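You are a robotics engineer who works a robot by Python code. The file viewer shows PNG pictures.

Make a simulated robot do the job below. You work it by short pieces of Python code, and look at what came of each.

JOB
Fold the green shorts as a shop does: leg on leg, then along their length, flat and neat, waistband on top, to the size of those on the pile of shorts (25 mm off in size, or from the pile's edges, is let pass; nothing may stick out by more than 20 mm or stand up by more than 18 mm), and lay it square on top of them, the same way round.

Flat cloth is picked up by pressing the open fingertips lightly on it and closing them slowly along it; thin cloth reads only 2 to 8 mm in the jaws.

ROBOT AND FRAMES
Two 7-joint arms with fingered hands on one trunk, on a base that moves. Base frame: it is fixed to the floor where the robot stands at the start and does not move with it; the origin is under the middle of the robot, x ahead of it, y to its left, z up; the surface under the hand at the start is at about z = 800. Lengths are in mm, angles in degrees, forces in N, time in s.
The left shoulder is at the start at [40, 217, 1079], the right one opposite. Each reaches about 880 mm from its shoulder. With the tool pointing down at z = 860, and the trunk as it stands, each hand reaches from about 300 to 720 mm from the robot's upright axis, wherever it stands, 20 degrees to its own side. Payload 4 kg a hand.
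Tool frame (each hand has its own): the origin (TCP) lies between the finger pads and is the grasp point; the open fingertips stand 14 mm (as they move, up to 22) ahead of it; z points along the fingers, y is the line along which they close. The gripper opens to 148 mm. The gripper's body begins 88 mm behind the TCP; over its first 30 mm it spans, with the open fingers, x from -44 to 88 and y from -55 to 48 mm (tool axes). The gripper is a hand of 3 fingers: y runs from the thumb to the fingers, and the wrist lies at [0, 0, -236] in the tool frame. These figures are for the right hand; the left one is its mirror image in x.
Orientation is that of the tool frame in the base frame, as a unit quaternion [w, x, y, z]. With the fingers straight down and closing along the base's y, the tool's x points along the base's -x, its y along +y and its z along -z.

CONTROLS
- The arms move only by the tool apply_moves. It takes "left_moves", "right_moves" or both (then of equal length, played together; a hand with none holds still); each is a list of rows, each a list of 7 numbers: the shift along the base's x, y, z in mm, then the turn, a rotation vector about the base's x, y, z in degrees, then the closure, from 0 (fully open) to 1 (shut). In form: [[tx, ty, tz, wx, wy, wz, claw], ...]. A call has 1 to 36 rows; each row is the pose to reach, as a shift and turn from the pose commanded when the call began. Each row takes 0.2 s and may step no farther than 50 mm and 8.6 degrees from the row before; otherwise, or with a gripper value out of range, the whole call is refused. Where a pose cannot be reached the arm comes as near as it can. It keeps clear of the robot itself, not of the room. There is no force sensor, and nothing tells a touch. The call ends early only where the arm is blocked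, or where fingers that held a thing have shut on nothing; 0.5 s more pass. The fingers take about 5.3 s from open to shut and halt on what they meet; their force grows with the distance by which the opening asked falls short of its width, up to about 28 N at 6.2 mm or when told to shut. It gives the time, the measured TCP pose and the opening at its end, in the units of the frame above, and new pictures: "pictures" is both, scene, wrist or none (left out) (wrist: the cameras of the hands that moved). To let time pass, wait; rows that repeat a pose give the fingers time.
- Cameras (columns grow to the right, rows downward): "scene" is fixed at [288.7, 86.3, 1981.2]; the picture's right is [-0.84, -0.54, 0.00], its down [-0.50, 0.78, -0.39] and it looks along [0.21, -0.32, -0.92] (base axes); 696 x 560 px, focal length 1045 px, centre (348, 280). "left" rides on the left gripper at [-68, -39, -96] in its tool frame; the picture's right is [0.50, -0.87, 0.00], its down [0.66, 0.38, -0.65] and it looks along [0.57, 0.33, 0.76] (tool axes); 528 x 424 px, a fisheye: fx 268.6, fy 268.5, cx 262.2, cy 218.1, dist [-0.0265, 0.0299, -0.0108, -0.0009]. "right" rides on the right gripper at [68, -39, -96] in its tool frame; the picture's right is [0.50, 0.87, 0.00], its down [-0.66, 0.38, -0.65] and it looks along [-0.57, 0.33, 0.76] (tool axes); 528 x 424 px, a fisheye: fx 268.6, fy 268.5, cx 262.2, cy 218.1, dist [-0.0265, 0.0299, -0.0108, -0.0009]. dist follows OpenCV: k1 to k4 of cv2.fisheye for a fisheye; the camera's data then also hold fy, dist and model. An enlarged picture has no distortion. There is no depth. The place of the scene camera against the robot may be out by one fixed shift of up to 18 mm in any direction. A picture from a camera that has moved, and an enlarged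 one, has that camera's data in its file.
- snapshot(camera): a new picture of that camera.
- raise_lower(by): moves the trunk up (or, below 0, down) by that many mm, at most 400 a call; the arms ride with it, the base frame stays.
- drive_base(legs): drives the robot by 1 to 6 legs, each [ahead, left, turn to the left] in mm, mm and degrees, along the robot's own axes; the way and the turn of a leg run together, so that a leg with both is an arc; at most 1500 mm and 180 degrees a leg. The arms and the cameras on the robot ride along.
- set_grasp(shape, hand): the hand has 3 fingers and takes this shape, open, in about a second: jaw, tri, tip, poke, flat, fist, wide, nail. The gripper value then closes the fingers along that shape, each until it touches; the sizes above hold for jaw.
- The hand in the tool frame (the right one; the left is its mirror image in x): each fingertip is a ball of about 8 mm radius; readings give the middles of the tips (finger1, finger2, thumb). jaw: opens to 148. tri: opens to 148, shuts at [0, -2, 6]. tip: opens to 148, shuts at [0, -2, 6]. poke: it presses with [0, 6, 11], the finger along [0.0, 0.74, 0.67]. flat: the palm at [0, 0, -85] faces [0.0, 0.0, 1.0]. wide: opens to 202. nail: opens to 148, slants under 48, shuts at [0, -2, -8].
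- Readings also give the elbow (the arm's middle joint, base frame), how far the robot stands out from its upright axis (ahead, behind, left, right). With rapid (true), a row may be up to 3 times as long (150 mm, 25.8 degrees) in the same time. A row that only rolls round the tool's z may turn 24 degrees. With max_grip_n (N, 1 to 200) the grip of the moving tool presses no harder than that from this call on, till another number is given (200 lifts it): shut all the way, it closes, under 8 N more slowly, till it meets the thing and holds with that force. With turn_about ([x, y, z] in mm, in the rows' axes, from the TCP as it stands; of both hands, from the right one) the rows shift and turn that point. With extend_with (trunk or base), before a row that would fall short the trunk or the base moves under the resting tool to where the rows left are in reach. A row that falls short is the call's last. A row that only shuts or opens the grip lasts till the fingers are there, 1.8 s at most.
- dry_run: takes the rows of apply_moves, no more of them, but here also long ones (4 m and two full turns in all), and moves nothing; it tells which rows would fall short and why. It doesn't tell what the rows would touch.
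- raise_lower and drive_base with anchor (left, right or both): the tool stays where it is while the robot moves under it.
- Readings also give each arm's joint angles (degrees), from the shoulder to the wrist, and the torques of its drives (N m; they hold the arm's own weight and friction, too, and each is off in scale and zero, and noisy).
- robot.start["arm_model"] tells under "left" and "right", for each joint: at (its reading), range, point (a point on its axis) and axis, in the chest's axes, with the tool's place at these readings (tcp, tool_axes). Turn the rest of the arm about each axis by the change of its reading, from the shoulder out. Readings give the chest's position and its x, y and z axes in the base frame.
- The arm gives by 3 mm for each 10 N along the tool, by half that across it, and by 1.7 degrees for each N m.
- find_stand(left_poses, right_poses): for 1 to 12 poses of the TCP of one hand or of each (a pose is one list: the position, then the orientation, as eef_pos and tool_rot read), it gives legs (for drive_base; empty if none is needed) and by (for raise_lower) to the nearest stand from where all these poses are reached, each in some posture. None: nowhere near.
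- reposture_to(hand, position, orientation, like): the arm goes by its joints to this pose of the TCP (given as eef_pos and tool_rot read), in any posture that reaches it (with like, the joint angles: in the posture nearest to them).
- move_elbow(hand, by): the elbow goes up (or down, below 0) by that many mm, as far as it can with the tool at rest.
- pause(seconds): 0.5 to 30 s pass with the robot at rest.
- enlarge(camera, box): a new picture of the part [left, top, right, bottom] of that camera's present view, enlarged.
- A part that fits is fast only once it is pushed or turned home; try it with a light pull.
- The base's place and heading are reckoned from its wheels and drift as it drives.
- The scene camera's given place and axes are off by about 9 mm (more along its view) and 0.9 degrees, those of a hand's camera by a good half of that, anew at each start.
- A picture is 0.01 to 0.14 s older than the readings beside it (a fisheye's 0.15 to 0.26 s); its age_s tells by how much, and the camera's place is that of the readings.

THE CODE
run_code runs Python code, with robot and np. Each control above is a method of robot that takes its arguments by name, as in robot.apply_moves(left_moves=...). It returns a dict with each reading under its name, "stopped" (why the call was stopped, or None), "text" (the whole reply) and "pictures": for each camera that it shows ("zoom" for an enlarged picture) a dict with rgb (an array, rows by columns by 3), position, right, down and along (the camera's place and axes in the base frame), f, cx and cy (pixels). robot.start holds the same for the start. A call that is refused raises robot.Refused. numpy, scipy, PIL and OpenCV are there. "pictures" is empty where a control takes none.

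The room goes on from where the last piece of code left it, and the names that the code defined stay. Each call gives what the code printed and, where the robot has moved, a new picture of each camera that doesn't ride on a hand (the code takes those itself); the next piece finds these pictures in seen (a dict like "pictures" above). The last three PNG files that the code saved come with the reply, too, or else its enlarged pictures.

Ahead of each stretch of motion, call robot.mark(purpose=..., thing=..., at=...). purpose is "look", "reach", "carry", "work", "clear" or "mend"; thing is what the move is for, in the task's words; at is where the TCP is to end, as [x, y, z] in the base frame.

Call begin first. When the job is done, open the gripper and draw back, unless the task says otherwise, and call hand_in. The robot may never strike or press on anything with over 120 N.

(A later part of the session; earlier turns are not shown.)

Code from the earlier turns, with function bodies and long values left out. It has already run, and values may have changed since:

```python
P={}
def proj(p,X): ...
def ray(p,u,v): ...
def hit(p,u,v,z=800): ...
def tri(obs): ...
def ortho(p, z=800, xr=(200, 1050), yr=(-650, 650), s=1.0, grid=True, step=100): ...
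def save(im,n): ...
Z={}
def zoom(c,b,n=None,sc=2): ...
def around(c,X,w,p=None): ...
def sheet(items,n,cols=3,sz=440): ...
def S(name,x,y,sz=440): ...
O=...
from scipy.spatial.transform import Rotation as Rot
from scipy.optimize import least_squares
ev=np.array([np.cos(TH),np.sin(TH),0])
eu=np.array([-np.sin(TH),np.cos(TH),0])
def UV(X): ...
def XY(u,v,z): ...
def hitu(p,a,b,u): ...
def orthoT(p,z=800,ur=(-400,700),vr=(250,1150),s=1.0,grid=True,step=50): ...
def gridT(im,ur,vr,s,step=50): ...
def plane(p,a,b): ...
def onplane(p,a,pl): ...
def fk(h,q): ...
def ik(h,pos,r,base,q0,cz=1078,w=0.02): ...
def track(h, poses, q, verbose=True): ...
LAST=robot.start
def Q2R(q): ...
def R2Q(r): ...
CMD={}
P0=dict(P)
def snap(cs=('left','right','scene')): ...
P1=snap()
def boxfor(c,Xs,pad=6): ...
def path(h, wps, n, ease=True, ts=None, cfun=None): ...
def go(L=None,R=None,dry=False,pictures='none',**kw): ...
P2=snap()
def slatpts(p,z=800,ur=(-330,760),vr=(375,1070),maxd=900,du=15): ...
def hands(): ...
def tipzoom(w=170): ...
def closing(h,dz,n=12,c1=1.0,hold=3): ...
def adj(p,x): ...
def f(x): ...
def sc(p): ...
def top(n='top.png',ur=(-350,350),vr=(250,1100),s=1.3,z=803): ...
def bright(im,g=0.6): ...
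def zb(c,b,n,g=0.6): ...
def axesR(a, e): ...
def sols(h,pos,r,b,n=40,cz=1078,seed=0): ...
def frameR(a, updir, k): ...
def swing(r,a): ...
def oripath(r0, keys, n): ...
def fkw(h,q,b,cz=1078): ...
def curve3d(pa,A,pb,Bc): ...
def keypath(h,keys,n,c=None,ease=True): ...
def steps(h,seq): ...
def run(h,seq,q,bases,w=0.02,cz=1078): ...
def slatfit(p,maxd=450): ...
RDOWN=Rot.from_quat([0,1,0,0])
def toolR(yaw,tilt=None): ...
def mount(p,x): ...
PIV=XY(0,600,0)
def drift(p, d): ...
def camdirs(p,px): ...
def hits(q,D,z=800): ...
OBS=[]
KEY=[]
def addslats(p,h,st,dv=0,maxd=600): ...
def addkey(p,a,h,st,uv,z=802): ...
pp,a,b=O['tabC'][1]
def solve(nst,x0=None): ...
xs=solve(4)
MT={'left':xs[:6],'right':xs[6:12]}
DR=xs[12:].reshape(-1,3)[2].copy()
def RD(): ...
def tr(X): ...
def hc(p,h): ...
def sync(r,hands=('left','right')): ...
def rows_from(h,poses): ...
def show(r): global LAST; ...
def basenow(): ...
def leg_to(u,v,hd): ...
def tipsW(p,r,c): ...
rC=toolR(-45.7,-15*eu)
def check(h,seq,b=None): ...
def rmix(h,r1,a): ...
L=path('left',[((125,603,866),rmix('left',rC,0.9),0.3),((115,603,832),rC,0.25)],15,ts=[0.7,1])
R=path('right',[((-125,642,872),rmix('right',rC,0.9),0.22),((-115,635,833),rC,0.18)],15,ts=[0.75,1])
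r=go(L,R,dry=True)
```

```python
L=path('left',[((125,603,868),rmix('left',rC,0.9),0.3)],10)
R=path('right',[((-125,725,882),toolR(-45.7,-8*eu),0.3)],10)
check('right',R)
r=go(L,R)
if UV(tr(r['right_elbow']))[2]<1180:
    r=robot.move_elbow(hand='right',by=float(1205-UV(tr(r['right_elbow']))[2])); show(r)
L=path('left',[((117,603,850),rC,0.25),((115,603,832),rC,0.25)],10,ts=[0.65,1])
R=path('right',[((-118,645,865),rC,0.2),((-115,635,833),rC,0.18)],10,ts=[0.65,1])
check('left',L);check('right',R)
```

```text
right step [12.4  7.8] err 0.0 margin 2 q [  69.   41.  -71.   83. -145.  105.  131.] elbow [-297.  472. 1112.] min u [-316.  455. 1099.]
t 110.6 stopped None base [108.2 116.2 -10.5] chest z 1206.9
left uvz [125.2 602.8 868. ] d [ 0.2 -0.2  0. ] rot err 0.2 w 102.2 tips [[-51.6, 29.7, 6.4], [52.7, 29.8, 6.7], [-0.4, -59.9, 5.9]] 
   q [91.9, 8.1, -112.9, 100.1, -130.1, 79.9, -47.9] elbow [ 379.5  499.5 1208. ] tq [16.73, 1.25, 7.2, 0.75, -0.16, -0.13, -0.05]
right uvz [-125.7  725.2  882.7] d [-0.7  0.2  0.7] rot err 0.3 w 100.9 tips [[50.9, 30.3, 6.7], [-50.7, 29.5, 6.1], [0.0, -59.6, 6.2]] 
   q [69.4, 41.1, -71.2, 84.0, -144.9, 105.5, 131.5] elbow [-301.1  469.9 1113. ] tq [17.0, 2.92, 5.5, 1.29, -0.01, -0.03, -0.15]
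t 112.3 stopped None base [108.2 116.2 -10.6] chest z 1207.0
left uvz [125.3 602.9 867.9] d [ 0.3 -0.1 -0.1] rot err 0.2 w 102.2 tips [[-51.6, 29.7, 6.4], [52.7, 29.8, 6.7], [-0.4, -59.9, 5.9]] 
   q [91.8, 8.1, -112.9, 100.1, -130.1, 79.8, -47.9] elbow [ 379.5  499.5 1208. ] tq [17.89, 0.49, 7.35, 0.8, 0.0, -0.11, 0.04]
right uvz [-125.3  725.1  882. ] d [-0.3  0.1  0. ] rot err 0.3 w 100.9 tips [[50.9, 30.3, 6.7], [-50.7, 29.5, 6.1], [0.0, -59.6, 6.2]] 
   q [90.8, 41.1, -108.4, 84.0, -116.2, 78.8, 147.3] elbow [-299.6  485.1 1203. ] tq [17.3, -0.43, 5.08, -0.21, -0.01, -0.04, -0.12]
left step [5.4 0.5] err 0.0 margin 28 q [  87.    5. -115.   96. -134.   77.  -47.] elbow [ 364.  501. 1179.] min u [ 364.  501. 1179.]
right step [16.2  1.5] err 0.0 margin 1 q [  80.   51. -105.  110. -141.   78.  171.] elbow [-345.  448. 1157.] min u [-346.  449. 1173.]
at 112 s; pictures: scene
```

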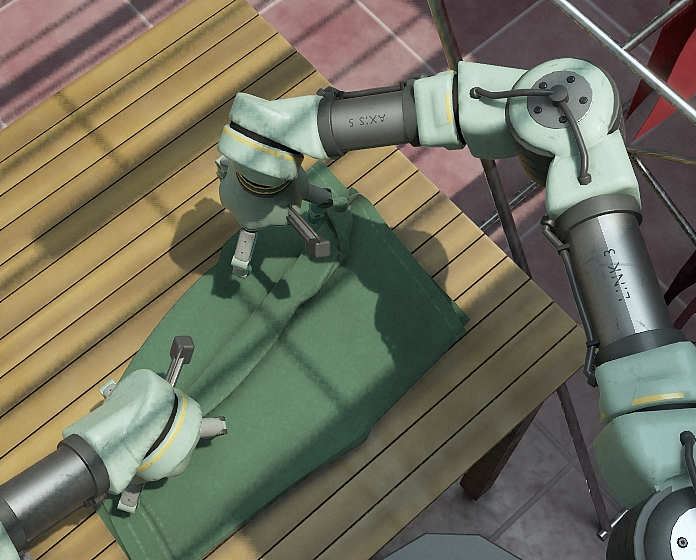

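```python
eu2=Rot.from_euler('z',12,degrees=True).apply(eu); rCR=toolR(-45.7+12,-15*eu2)
print(tipsW(XY(-108,642,833),rCR,0.18))
L=path('left',[((117,603,850),rC,0.25),((115,603,832),rC,0.25)],10,ts=[0.65,1])
R=path('right',[((-112,650,865),rCR,0.2),((-108,642,833),rCR,0.18)],10,ts=[0.65,1])
L+=[(XY(115,603+6*i,832),rC,0.25) for i in range(1,12)]
R+=[(XY(-108,642+6*i,833),rCR,0.18) for i in range(1,12)]
check('right',R)
r=go(L,R,dry=True)
if 'every row is in reach' in r['text']:
    r=go(L,R); top(vr=(400,850),ur=(-350,300),s=1.8,z=806); hands()
```

```text
[[ -56.4  598.7  818.3]
 [ -93.9  708.4  845. ]
 [-172.8  623.4  818.3]]
right step [15.6  3.1] err 0.0 margin 10 q [  84.   44. -109.   92. -125.   66.  150.] elbow [-311.  476. 1171.] min u [-345.  451. 1193.]
every row is in reach
left fingertips at the last pose, as now bent (base frame): [[732.0, -91.0, 842.0], [664.0, -17.0, 818.0], [634.0, -116.0, 818.0]]
right fingertips at the last pose, as now bent (base frame): [[625.0, -246.0, 820.0], [706.0, -304.0, 843.0], [616.0, -348.0, 820.0]]
t 117.0 stopped None base [108.2 116.2 -10.5] chest z 1209.9
left uvz [115.2 668.6 832.2] d [ 0.2 -0.4  0.2] rot err 0.3 w 110.5 tips [[-54.9, 32.3, 6.3], [54.8, 30.6, 6.3], [0.3, -63.5, 5.9]] 
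   q [86.6, 3.5, -113.7, 80.8, -126.3, 73.3, -60.2] elbow [ 350.7  500.9 1177. ] tq [18.17, 0.16, 6.57, 0.59, -0.2, -0.36, -0.01]
right uvz [-108.7  708.1  833.6] d [-0.7  0.1  0.6] rot err 0.3 w 120.9 tips [[59.2, 33.4, 5.9], [-59.0, 34.1, 5.9], [0.4, -69.1, 6.5]] 
   q [84.7, 43.8, -109.2, 92.6, -125.7, 66.3, 151.0] elbow [-314.8  473.  1175. ] tq [15.35, 0.36, 5.46, 0.26, -0.07, -0.03, -0.15]
at 117 s; pictures: scene, top.png, hands.png
```

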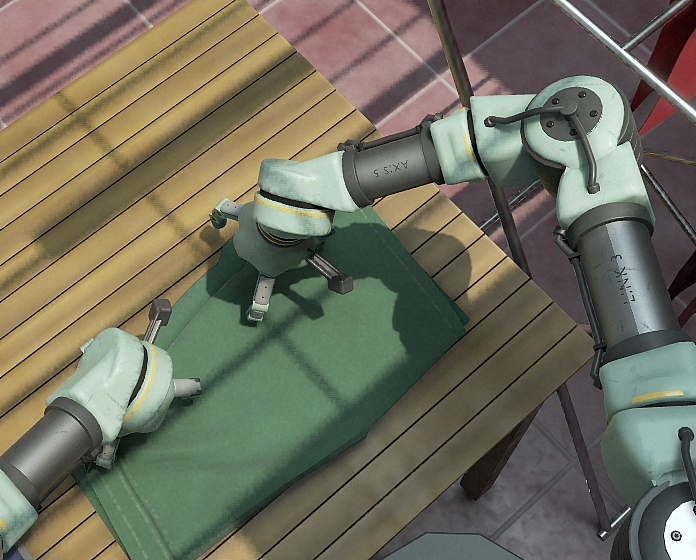

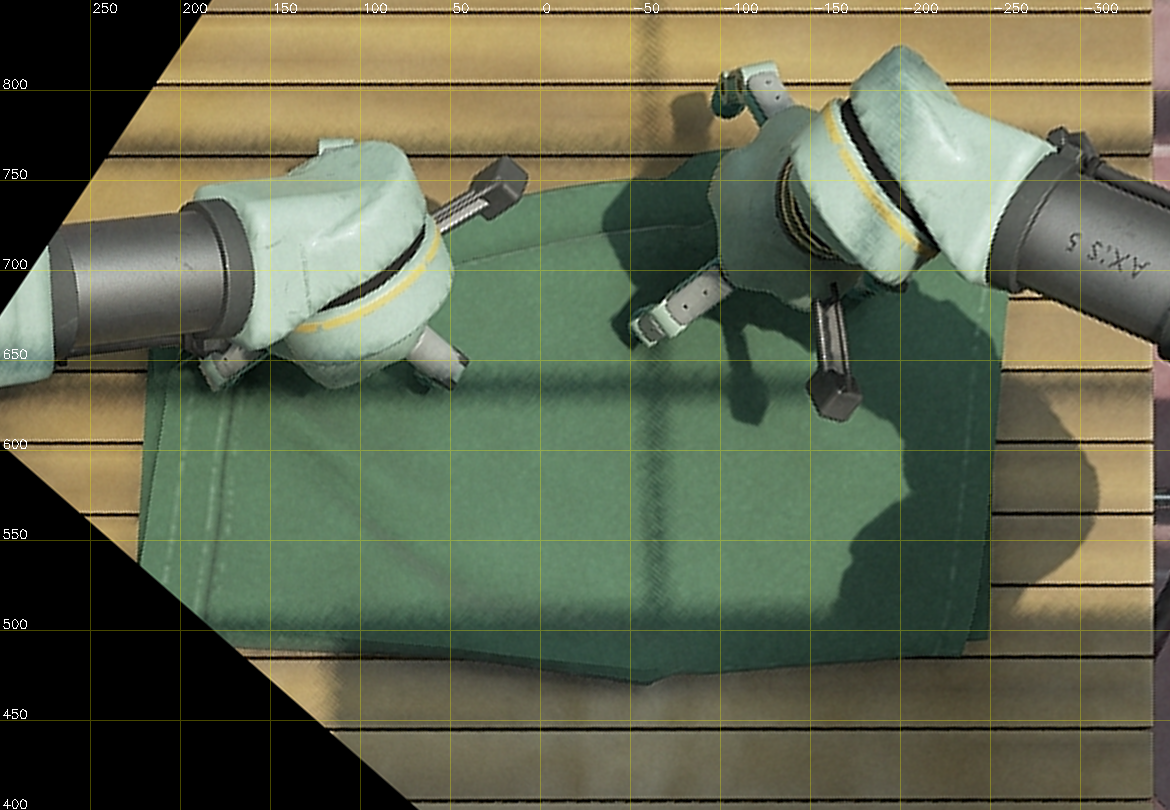

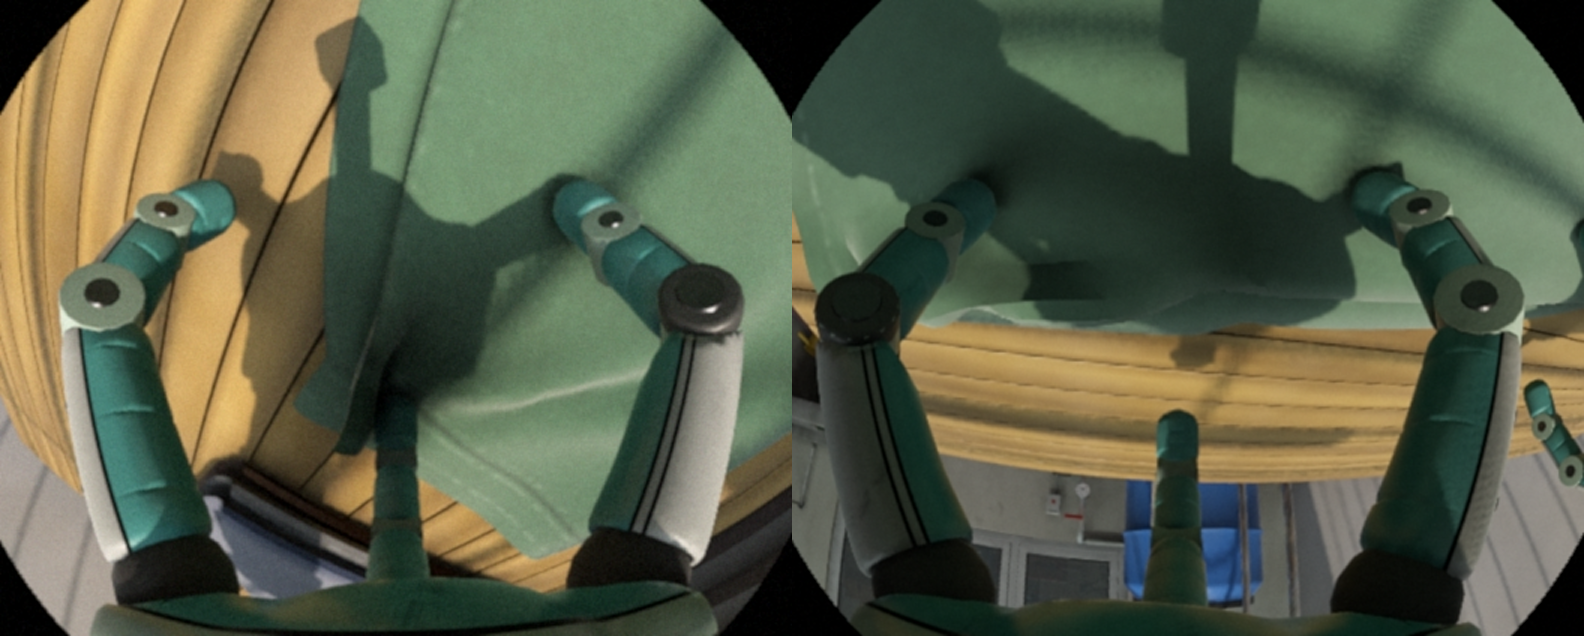

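```python
zb('right',[0,80,528,260],'na',0.6)
zb('left',[170,0,420,330],'nb',0.65)
zb('scene',[120,200,300,400],'nc',0.65)
```

```text
at 117 s; pictures: zna.png, znb.png, znc.png
```

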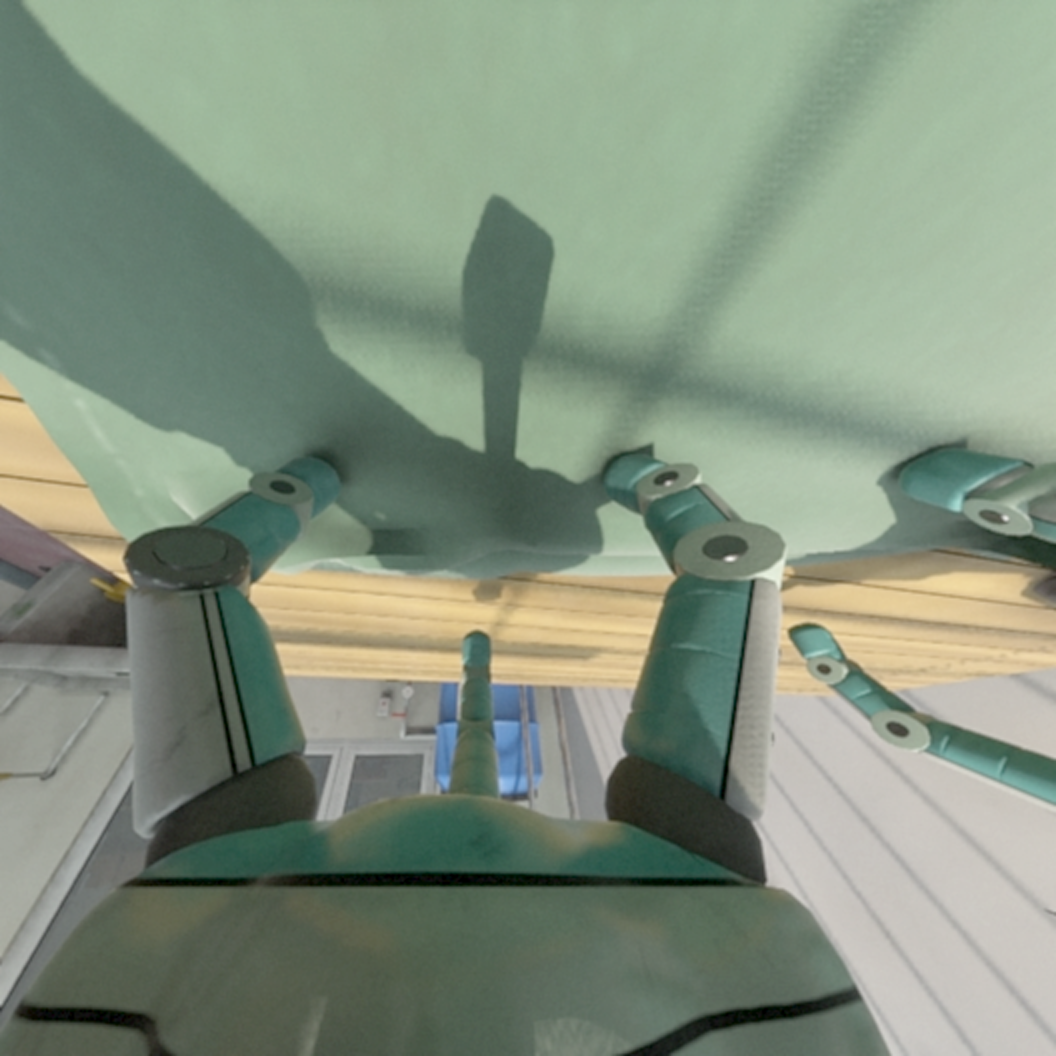

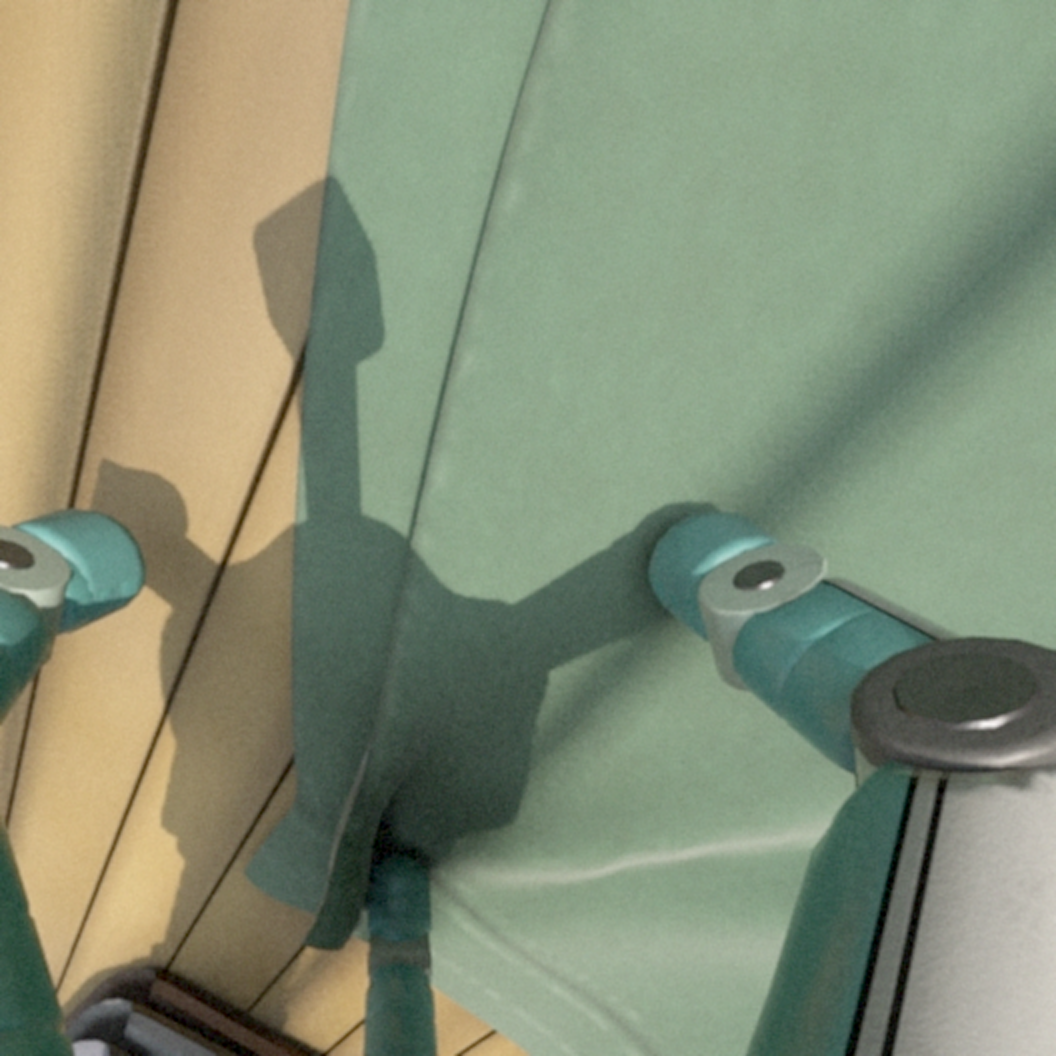

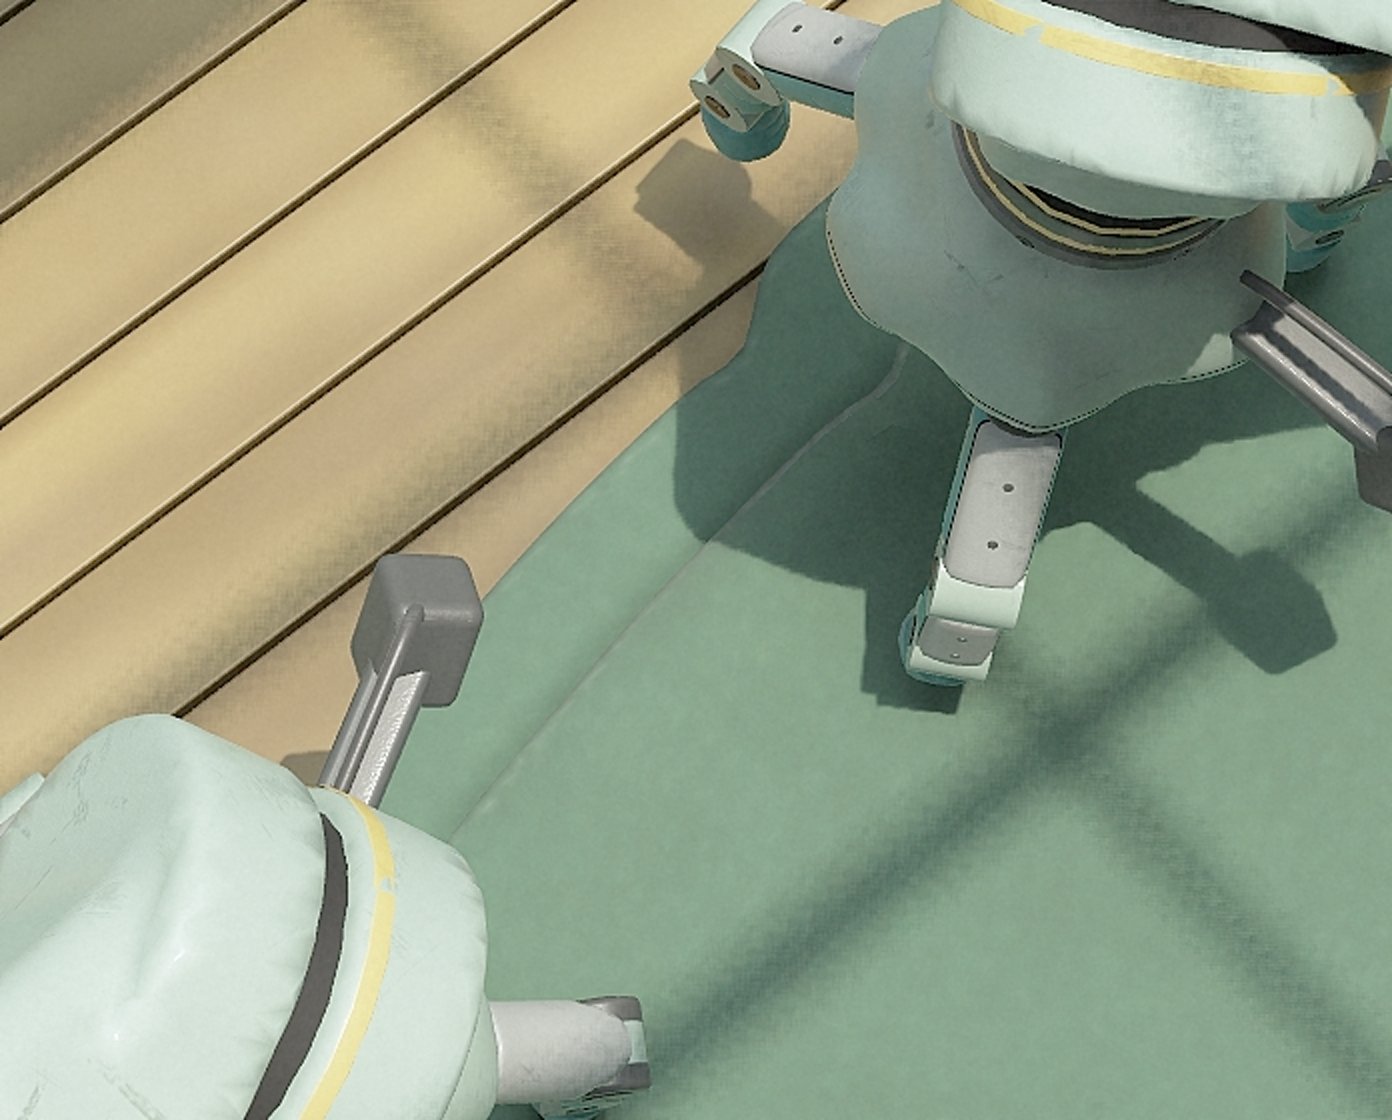

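```python
zb('scene',[270,380,420,510],'oa',0.55)
zb('scene',[130,470,290,560],'ob',0.55)
zb('left',[330,120,528,330],'oc',0.6)
```

```text
at 117 s; pictures: zoa.png, zob.png, zoc.png
```

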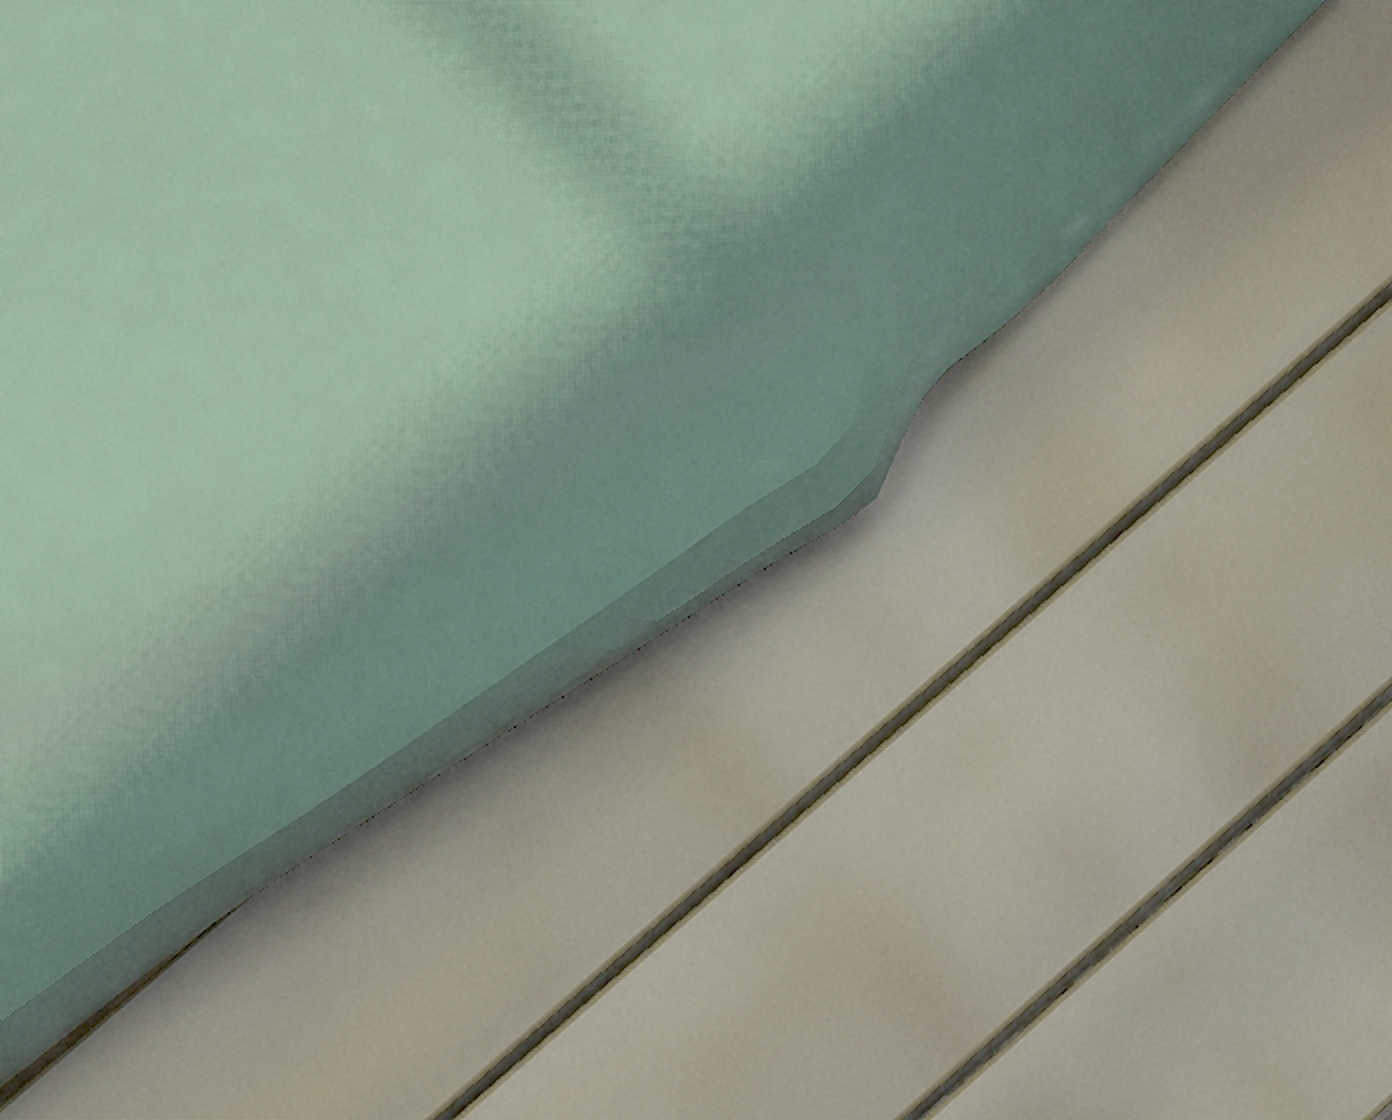

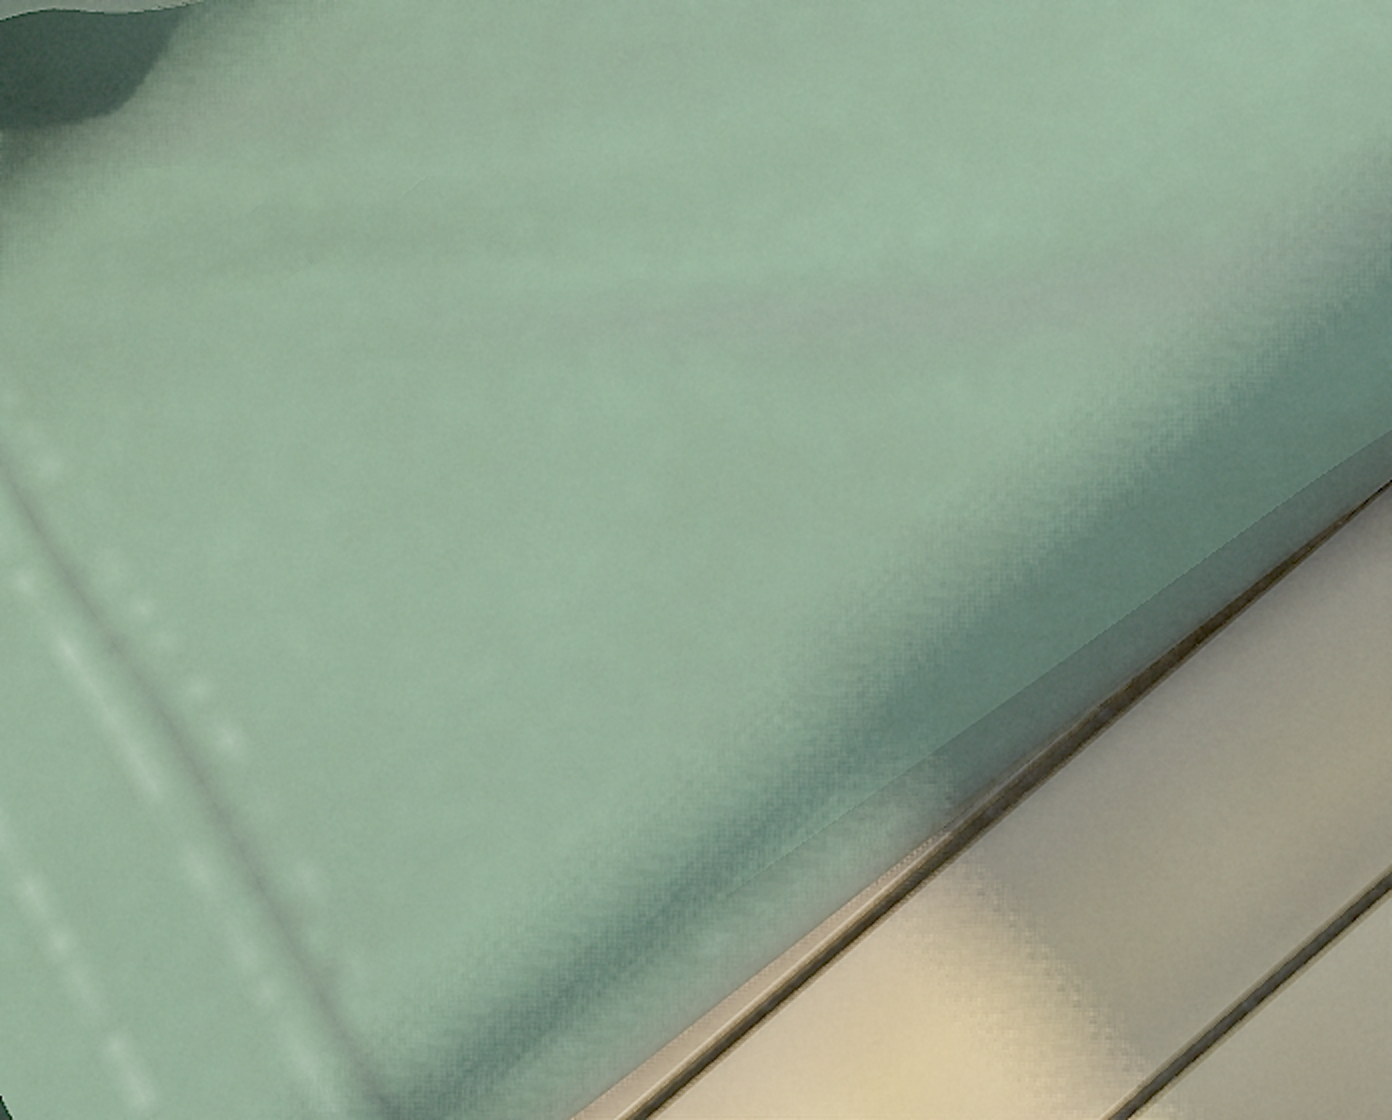

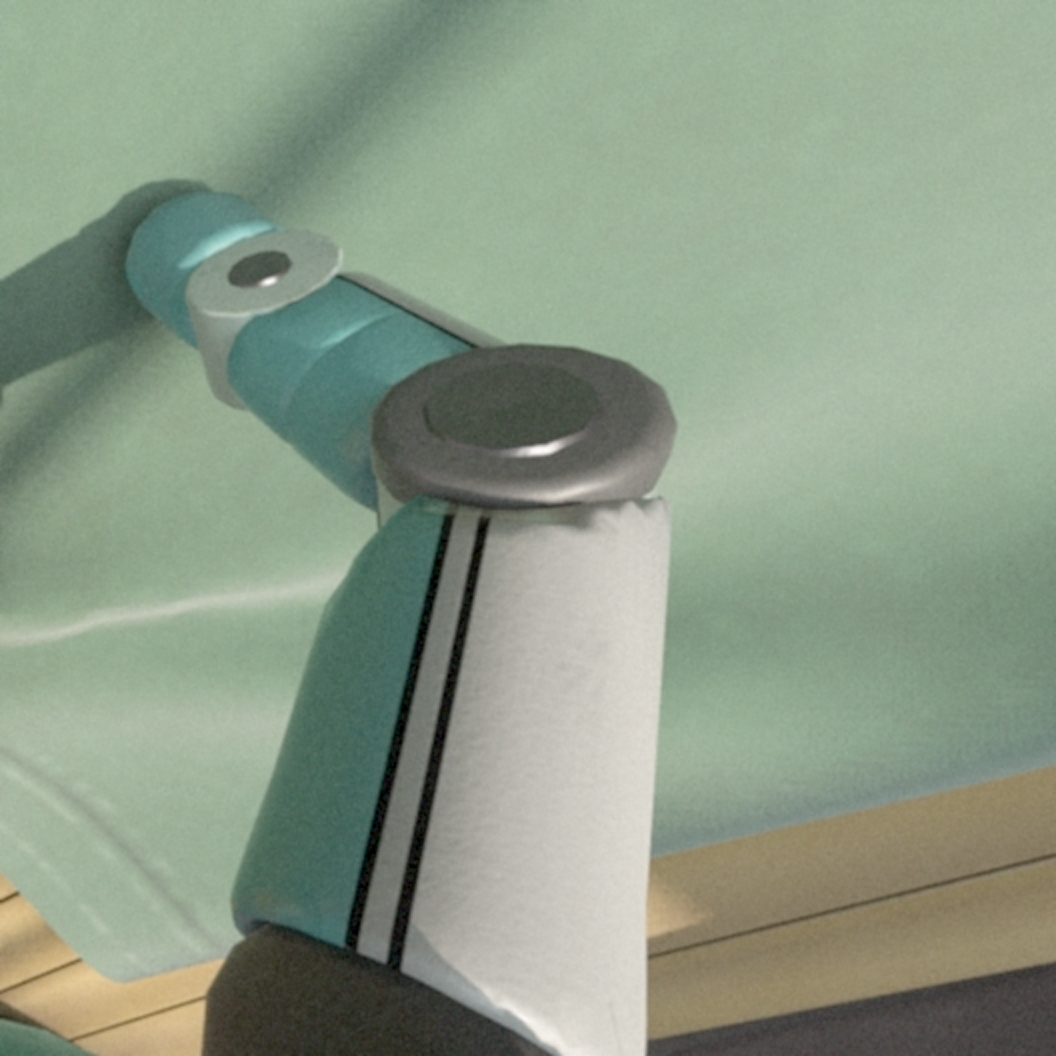

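```python
L=[(XY(115,669,829.5),rC,0.25),(XY(115,669,827),rC,0.25),(XY(115,669,827),rC,0.25)]+[(XY(115,669+3*i,827),rC,0.25) for i in range(1,6)]
R=[(XY(-108,708,830),rCR,0.18),(XY(-108,708,827.5),rCR,0.18),(XY(-108,708,827.5),rCR,0.18)]+[(XY(-108,708+3*i,827.5),rCR,0.18) for i in range(1,6)]
r=go(L,R); top(vr=(400,850),ur=(-350,300),s=1.8,z=806); hands()
```

```text
t 119.1 stopped None base [108.2 116.2 -10.5] chest z 1209.9
left uvz [114.8 683.  828. ] d [-0.2 -1.   1. ] rot err 0.3 w 112.1 tips [[-54.9, 32.3, 6.3], [56.0, 31.6, 6.2], [0.4, -63.9, 4.8]] 
   q [85.7, 2.3, -113.6, 76.0, -124.7, 72.5, -63.4] elbow [ 342.2  500.3 1171. ] tq [18.53, 0.1, 5.9, 0.14, -0.41, -0.44, -0.02]
right uvz [-108.5  722.3  828.2] d [-0.5 -0.7  0.7] rot err 0.3 w 121.4 tips [[60.1, 33.5, 6.2], [-59.0, 34.1, 5.9], [-0.7, -68.0, 5.0]] 
   q [83.6, 42.1, -108.5, 88.0, -123.9, 65.5, 148.2] elbow [-304.8  478.3 1169. ] tq [15.93, 0.65, 5.16, 0.23, -0.27, -0.17, -0.13]
at 119 s; pictures: scene, top.png, hands.png
```

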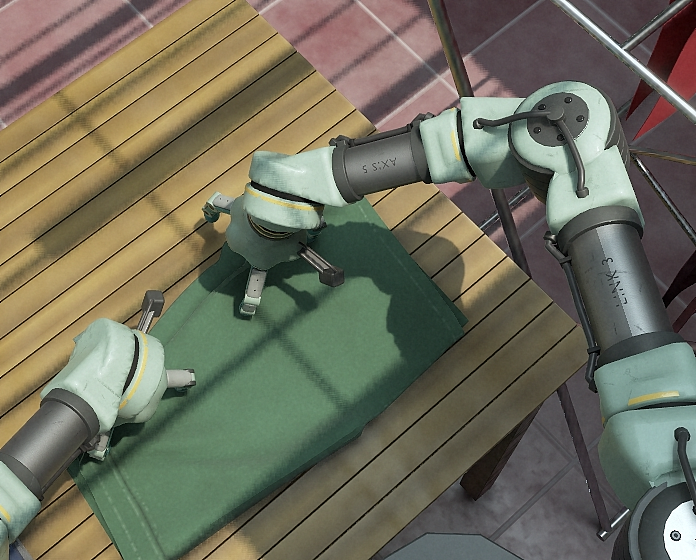

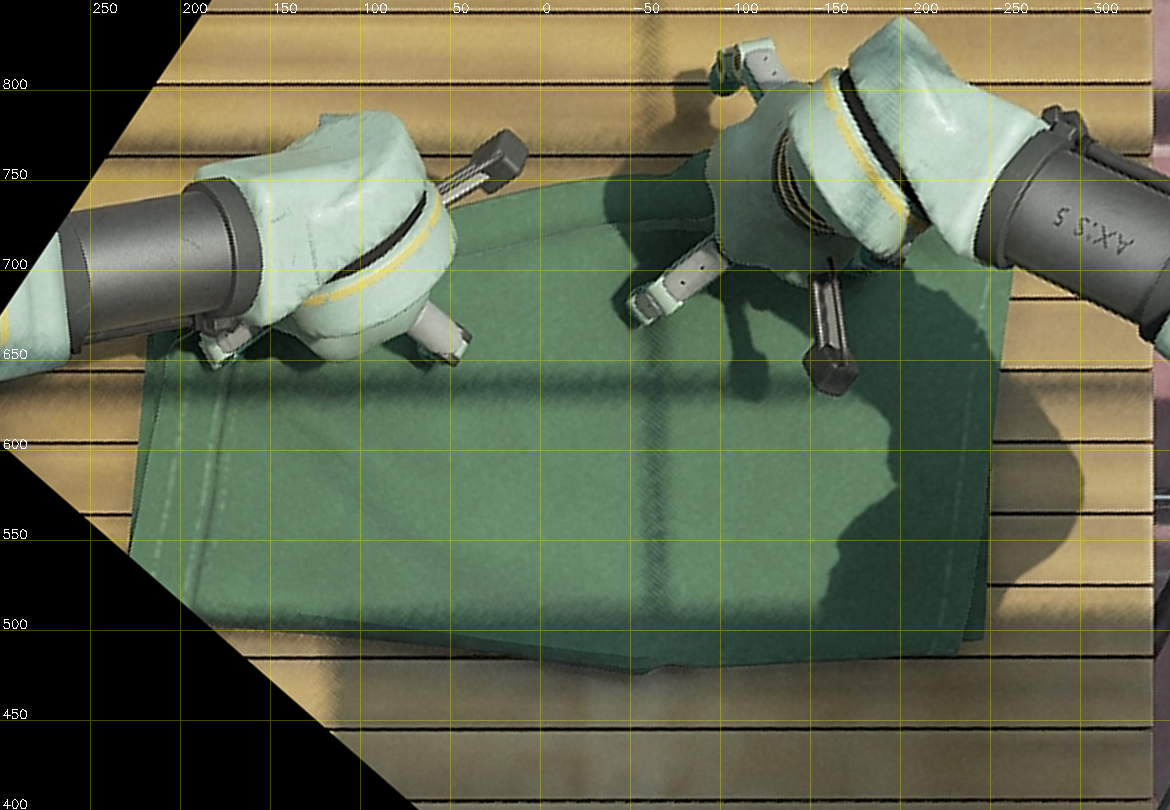

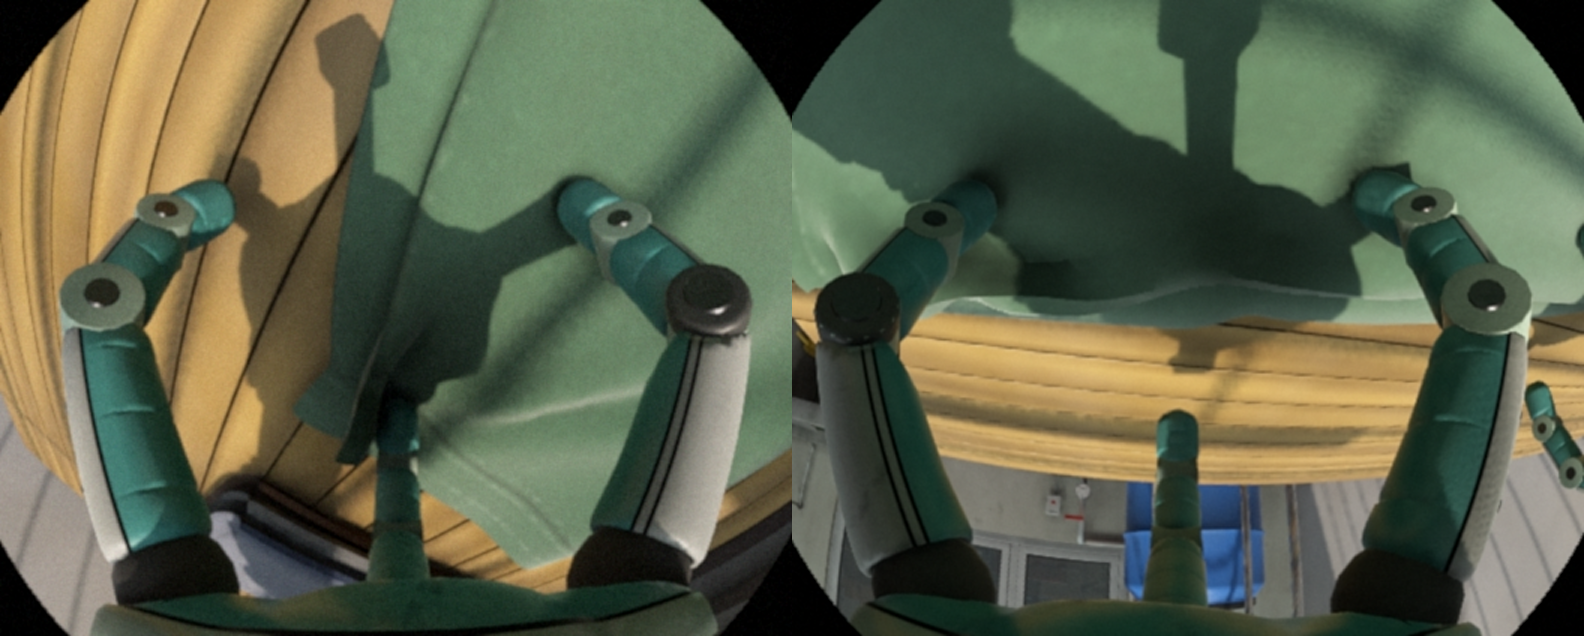

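```python
L=path('left',[((115,687,834),None,None),((115,725,835),None,None),((110,735,865),None,None),((90,690,930),None,None)],18,ts=[0.15,0.55,0.7,1])
R=path('right',[((-108,726,834),None,None),((-108,780,835),None,None),((-108,790,865),None,None),((-120,770,935),toolR(-45.7+20,-8*eu2),None)],18,ts=[0.15,0.55,0.7,1])
r=go(L,R,dry=True)
if 'every row is in reach' in r['text']:
    r=go(L,R); top(vr=(400,850),ur=(-350,300),s=1.8,z=806); hands()
```

```text
every row is in reach
left fingertips at the last pose, as now bent (base frame): [[748.0, -122.0, 941.0], [676.0, -42.0, 915.0], [644.0, -149.0, 917.0]]
right fingertips at the last pose, as now bent (base frame): [[666.0, -271.0, 923.0], [772.0, -325.0, 939.0], [674.0, -389.0, 925.0]]
t 123.2 stopped None base [108.2 116.2 -10.5] chest z 1205.9
left uvz [ 90.6 690.  929.5] d [ 0.6 -0.  -0.5] rot err 0.1 w 111.0 tips [[-54.9, 32.3, 6.3], [54.5, 32.2, 6.1], [-0.4, -63.1, 4.8]] 
   q [96.7, 0.6, -109.8, 77.9, -117.1, 79.9, -67.8] elbow [ 331.   501.6 1239. ] tq [19.13, 1.56, 7.18, -0.59, -0.06, -0.14, -0.11]
right uvz [-120.5  770.2  935.5] d [-0.5  0.2  0.5] rot err 0.3 w 121.4 tips [[59.6, 33.7, 6.1], [-59.0, 34.1, 5.9], [0.7, -68.3, 6.4]] 
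   q [96.8, 35.8, -110.5, 71.2, -106.2, 81.4, 115.7] elbow [-271.2  499.5 1233. ] tq [18.63, -0.56, 4.88, -0.47, 0.01, 0.07, -0.16]
at 123 s; pictures: scene, top.png, hands.png
```

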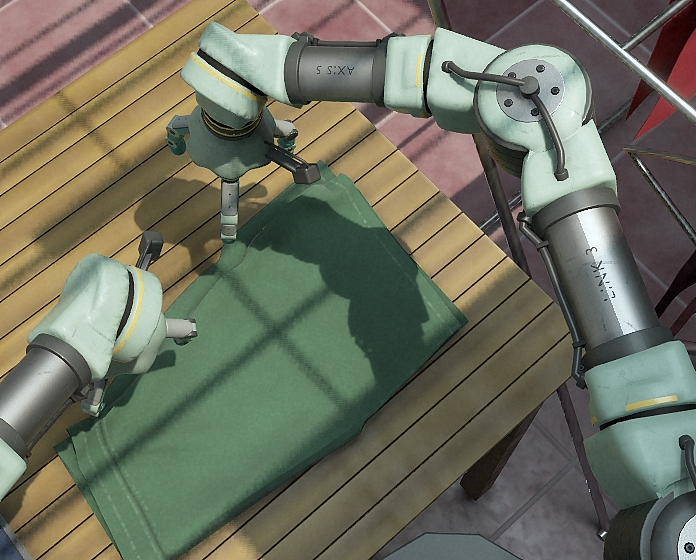

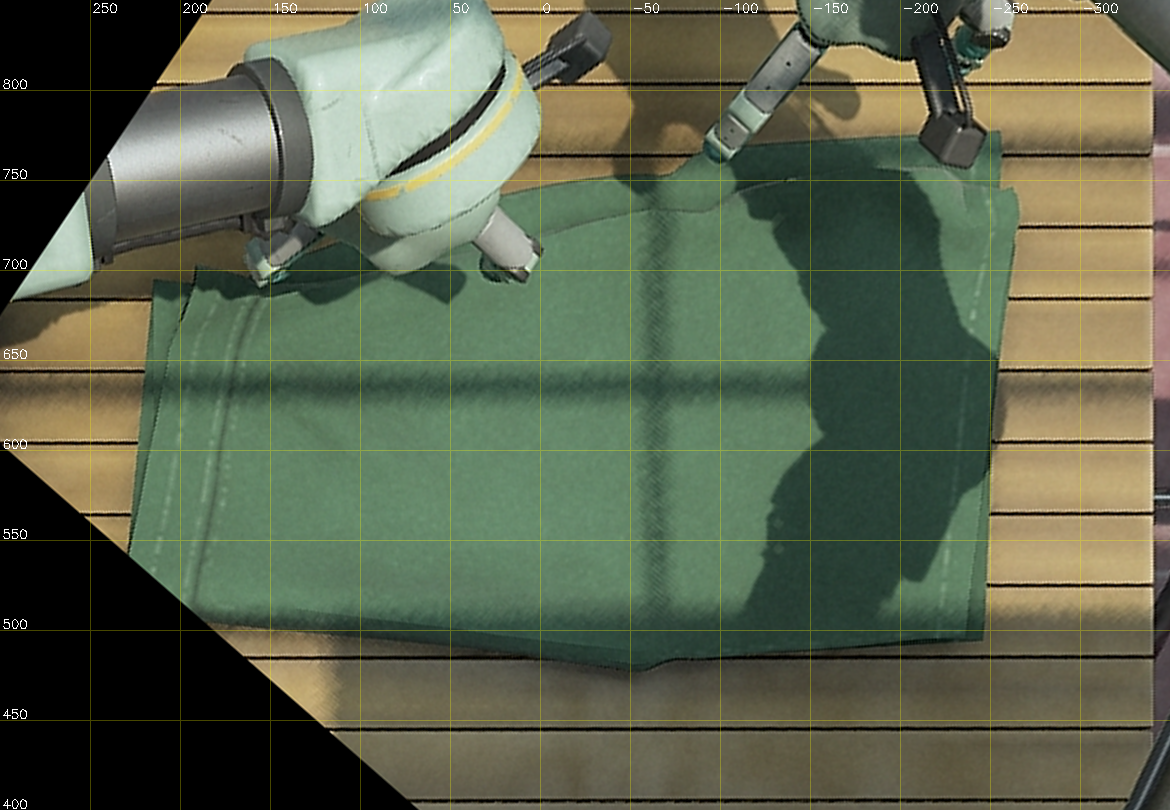

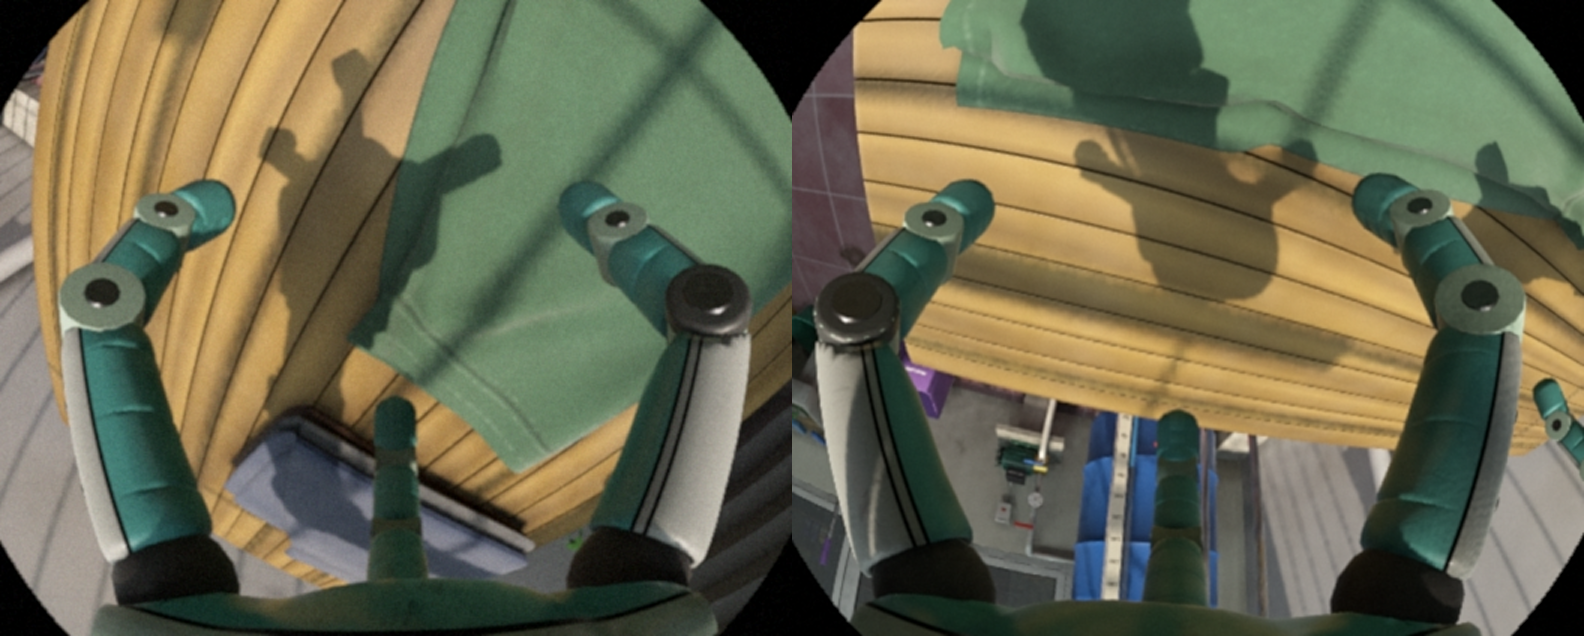

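```python
zb('right',[70,0,230,110],'pa',0.65)
zb('left',[210,160,380,330],'pb',0.65)
zb('scene',[290,145,390,235],'pc',0.6)
```

```text
at 123 s; pictures: zpa.png, zpb.png, zpc.png
```

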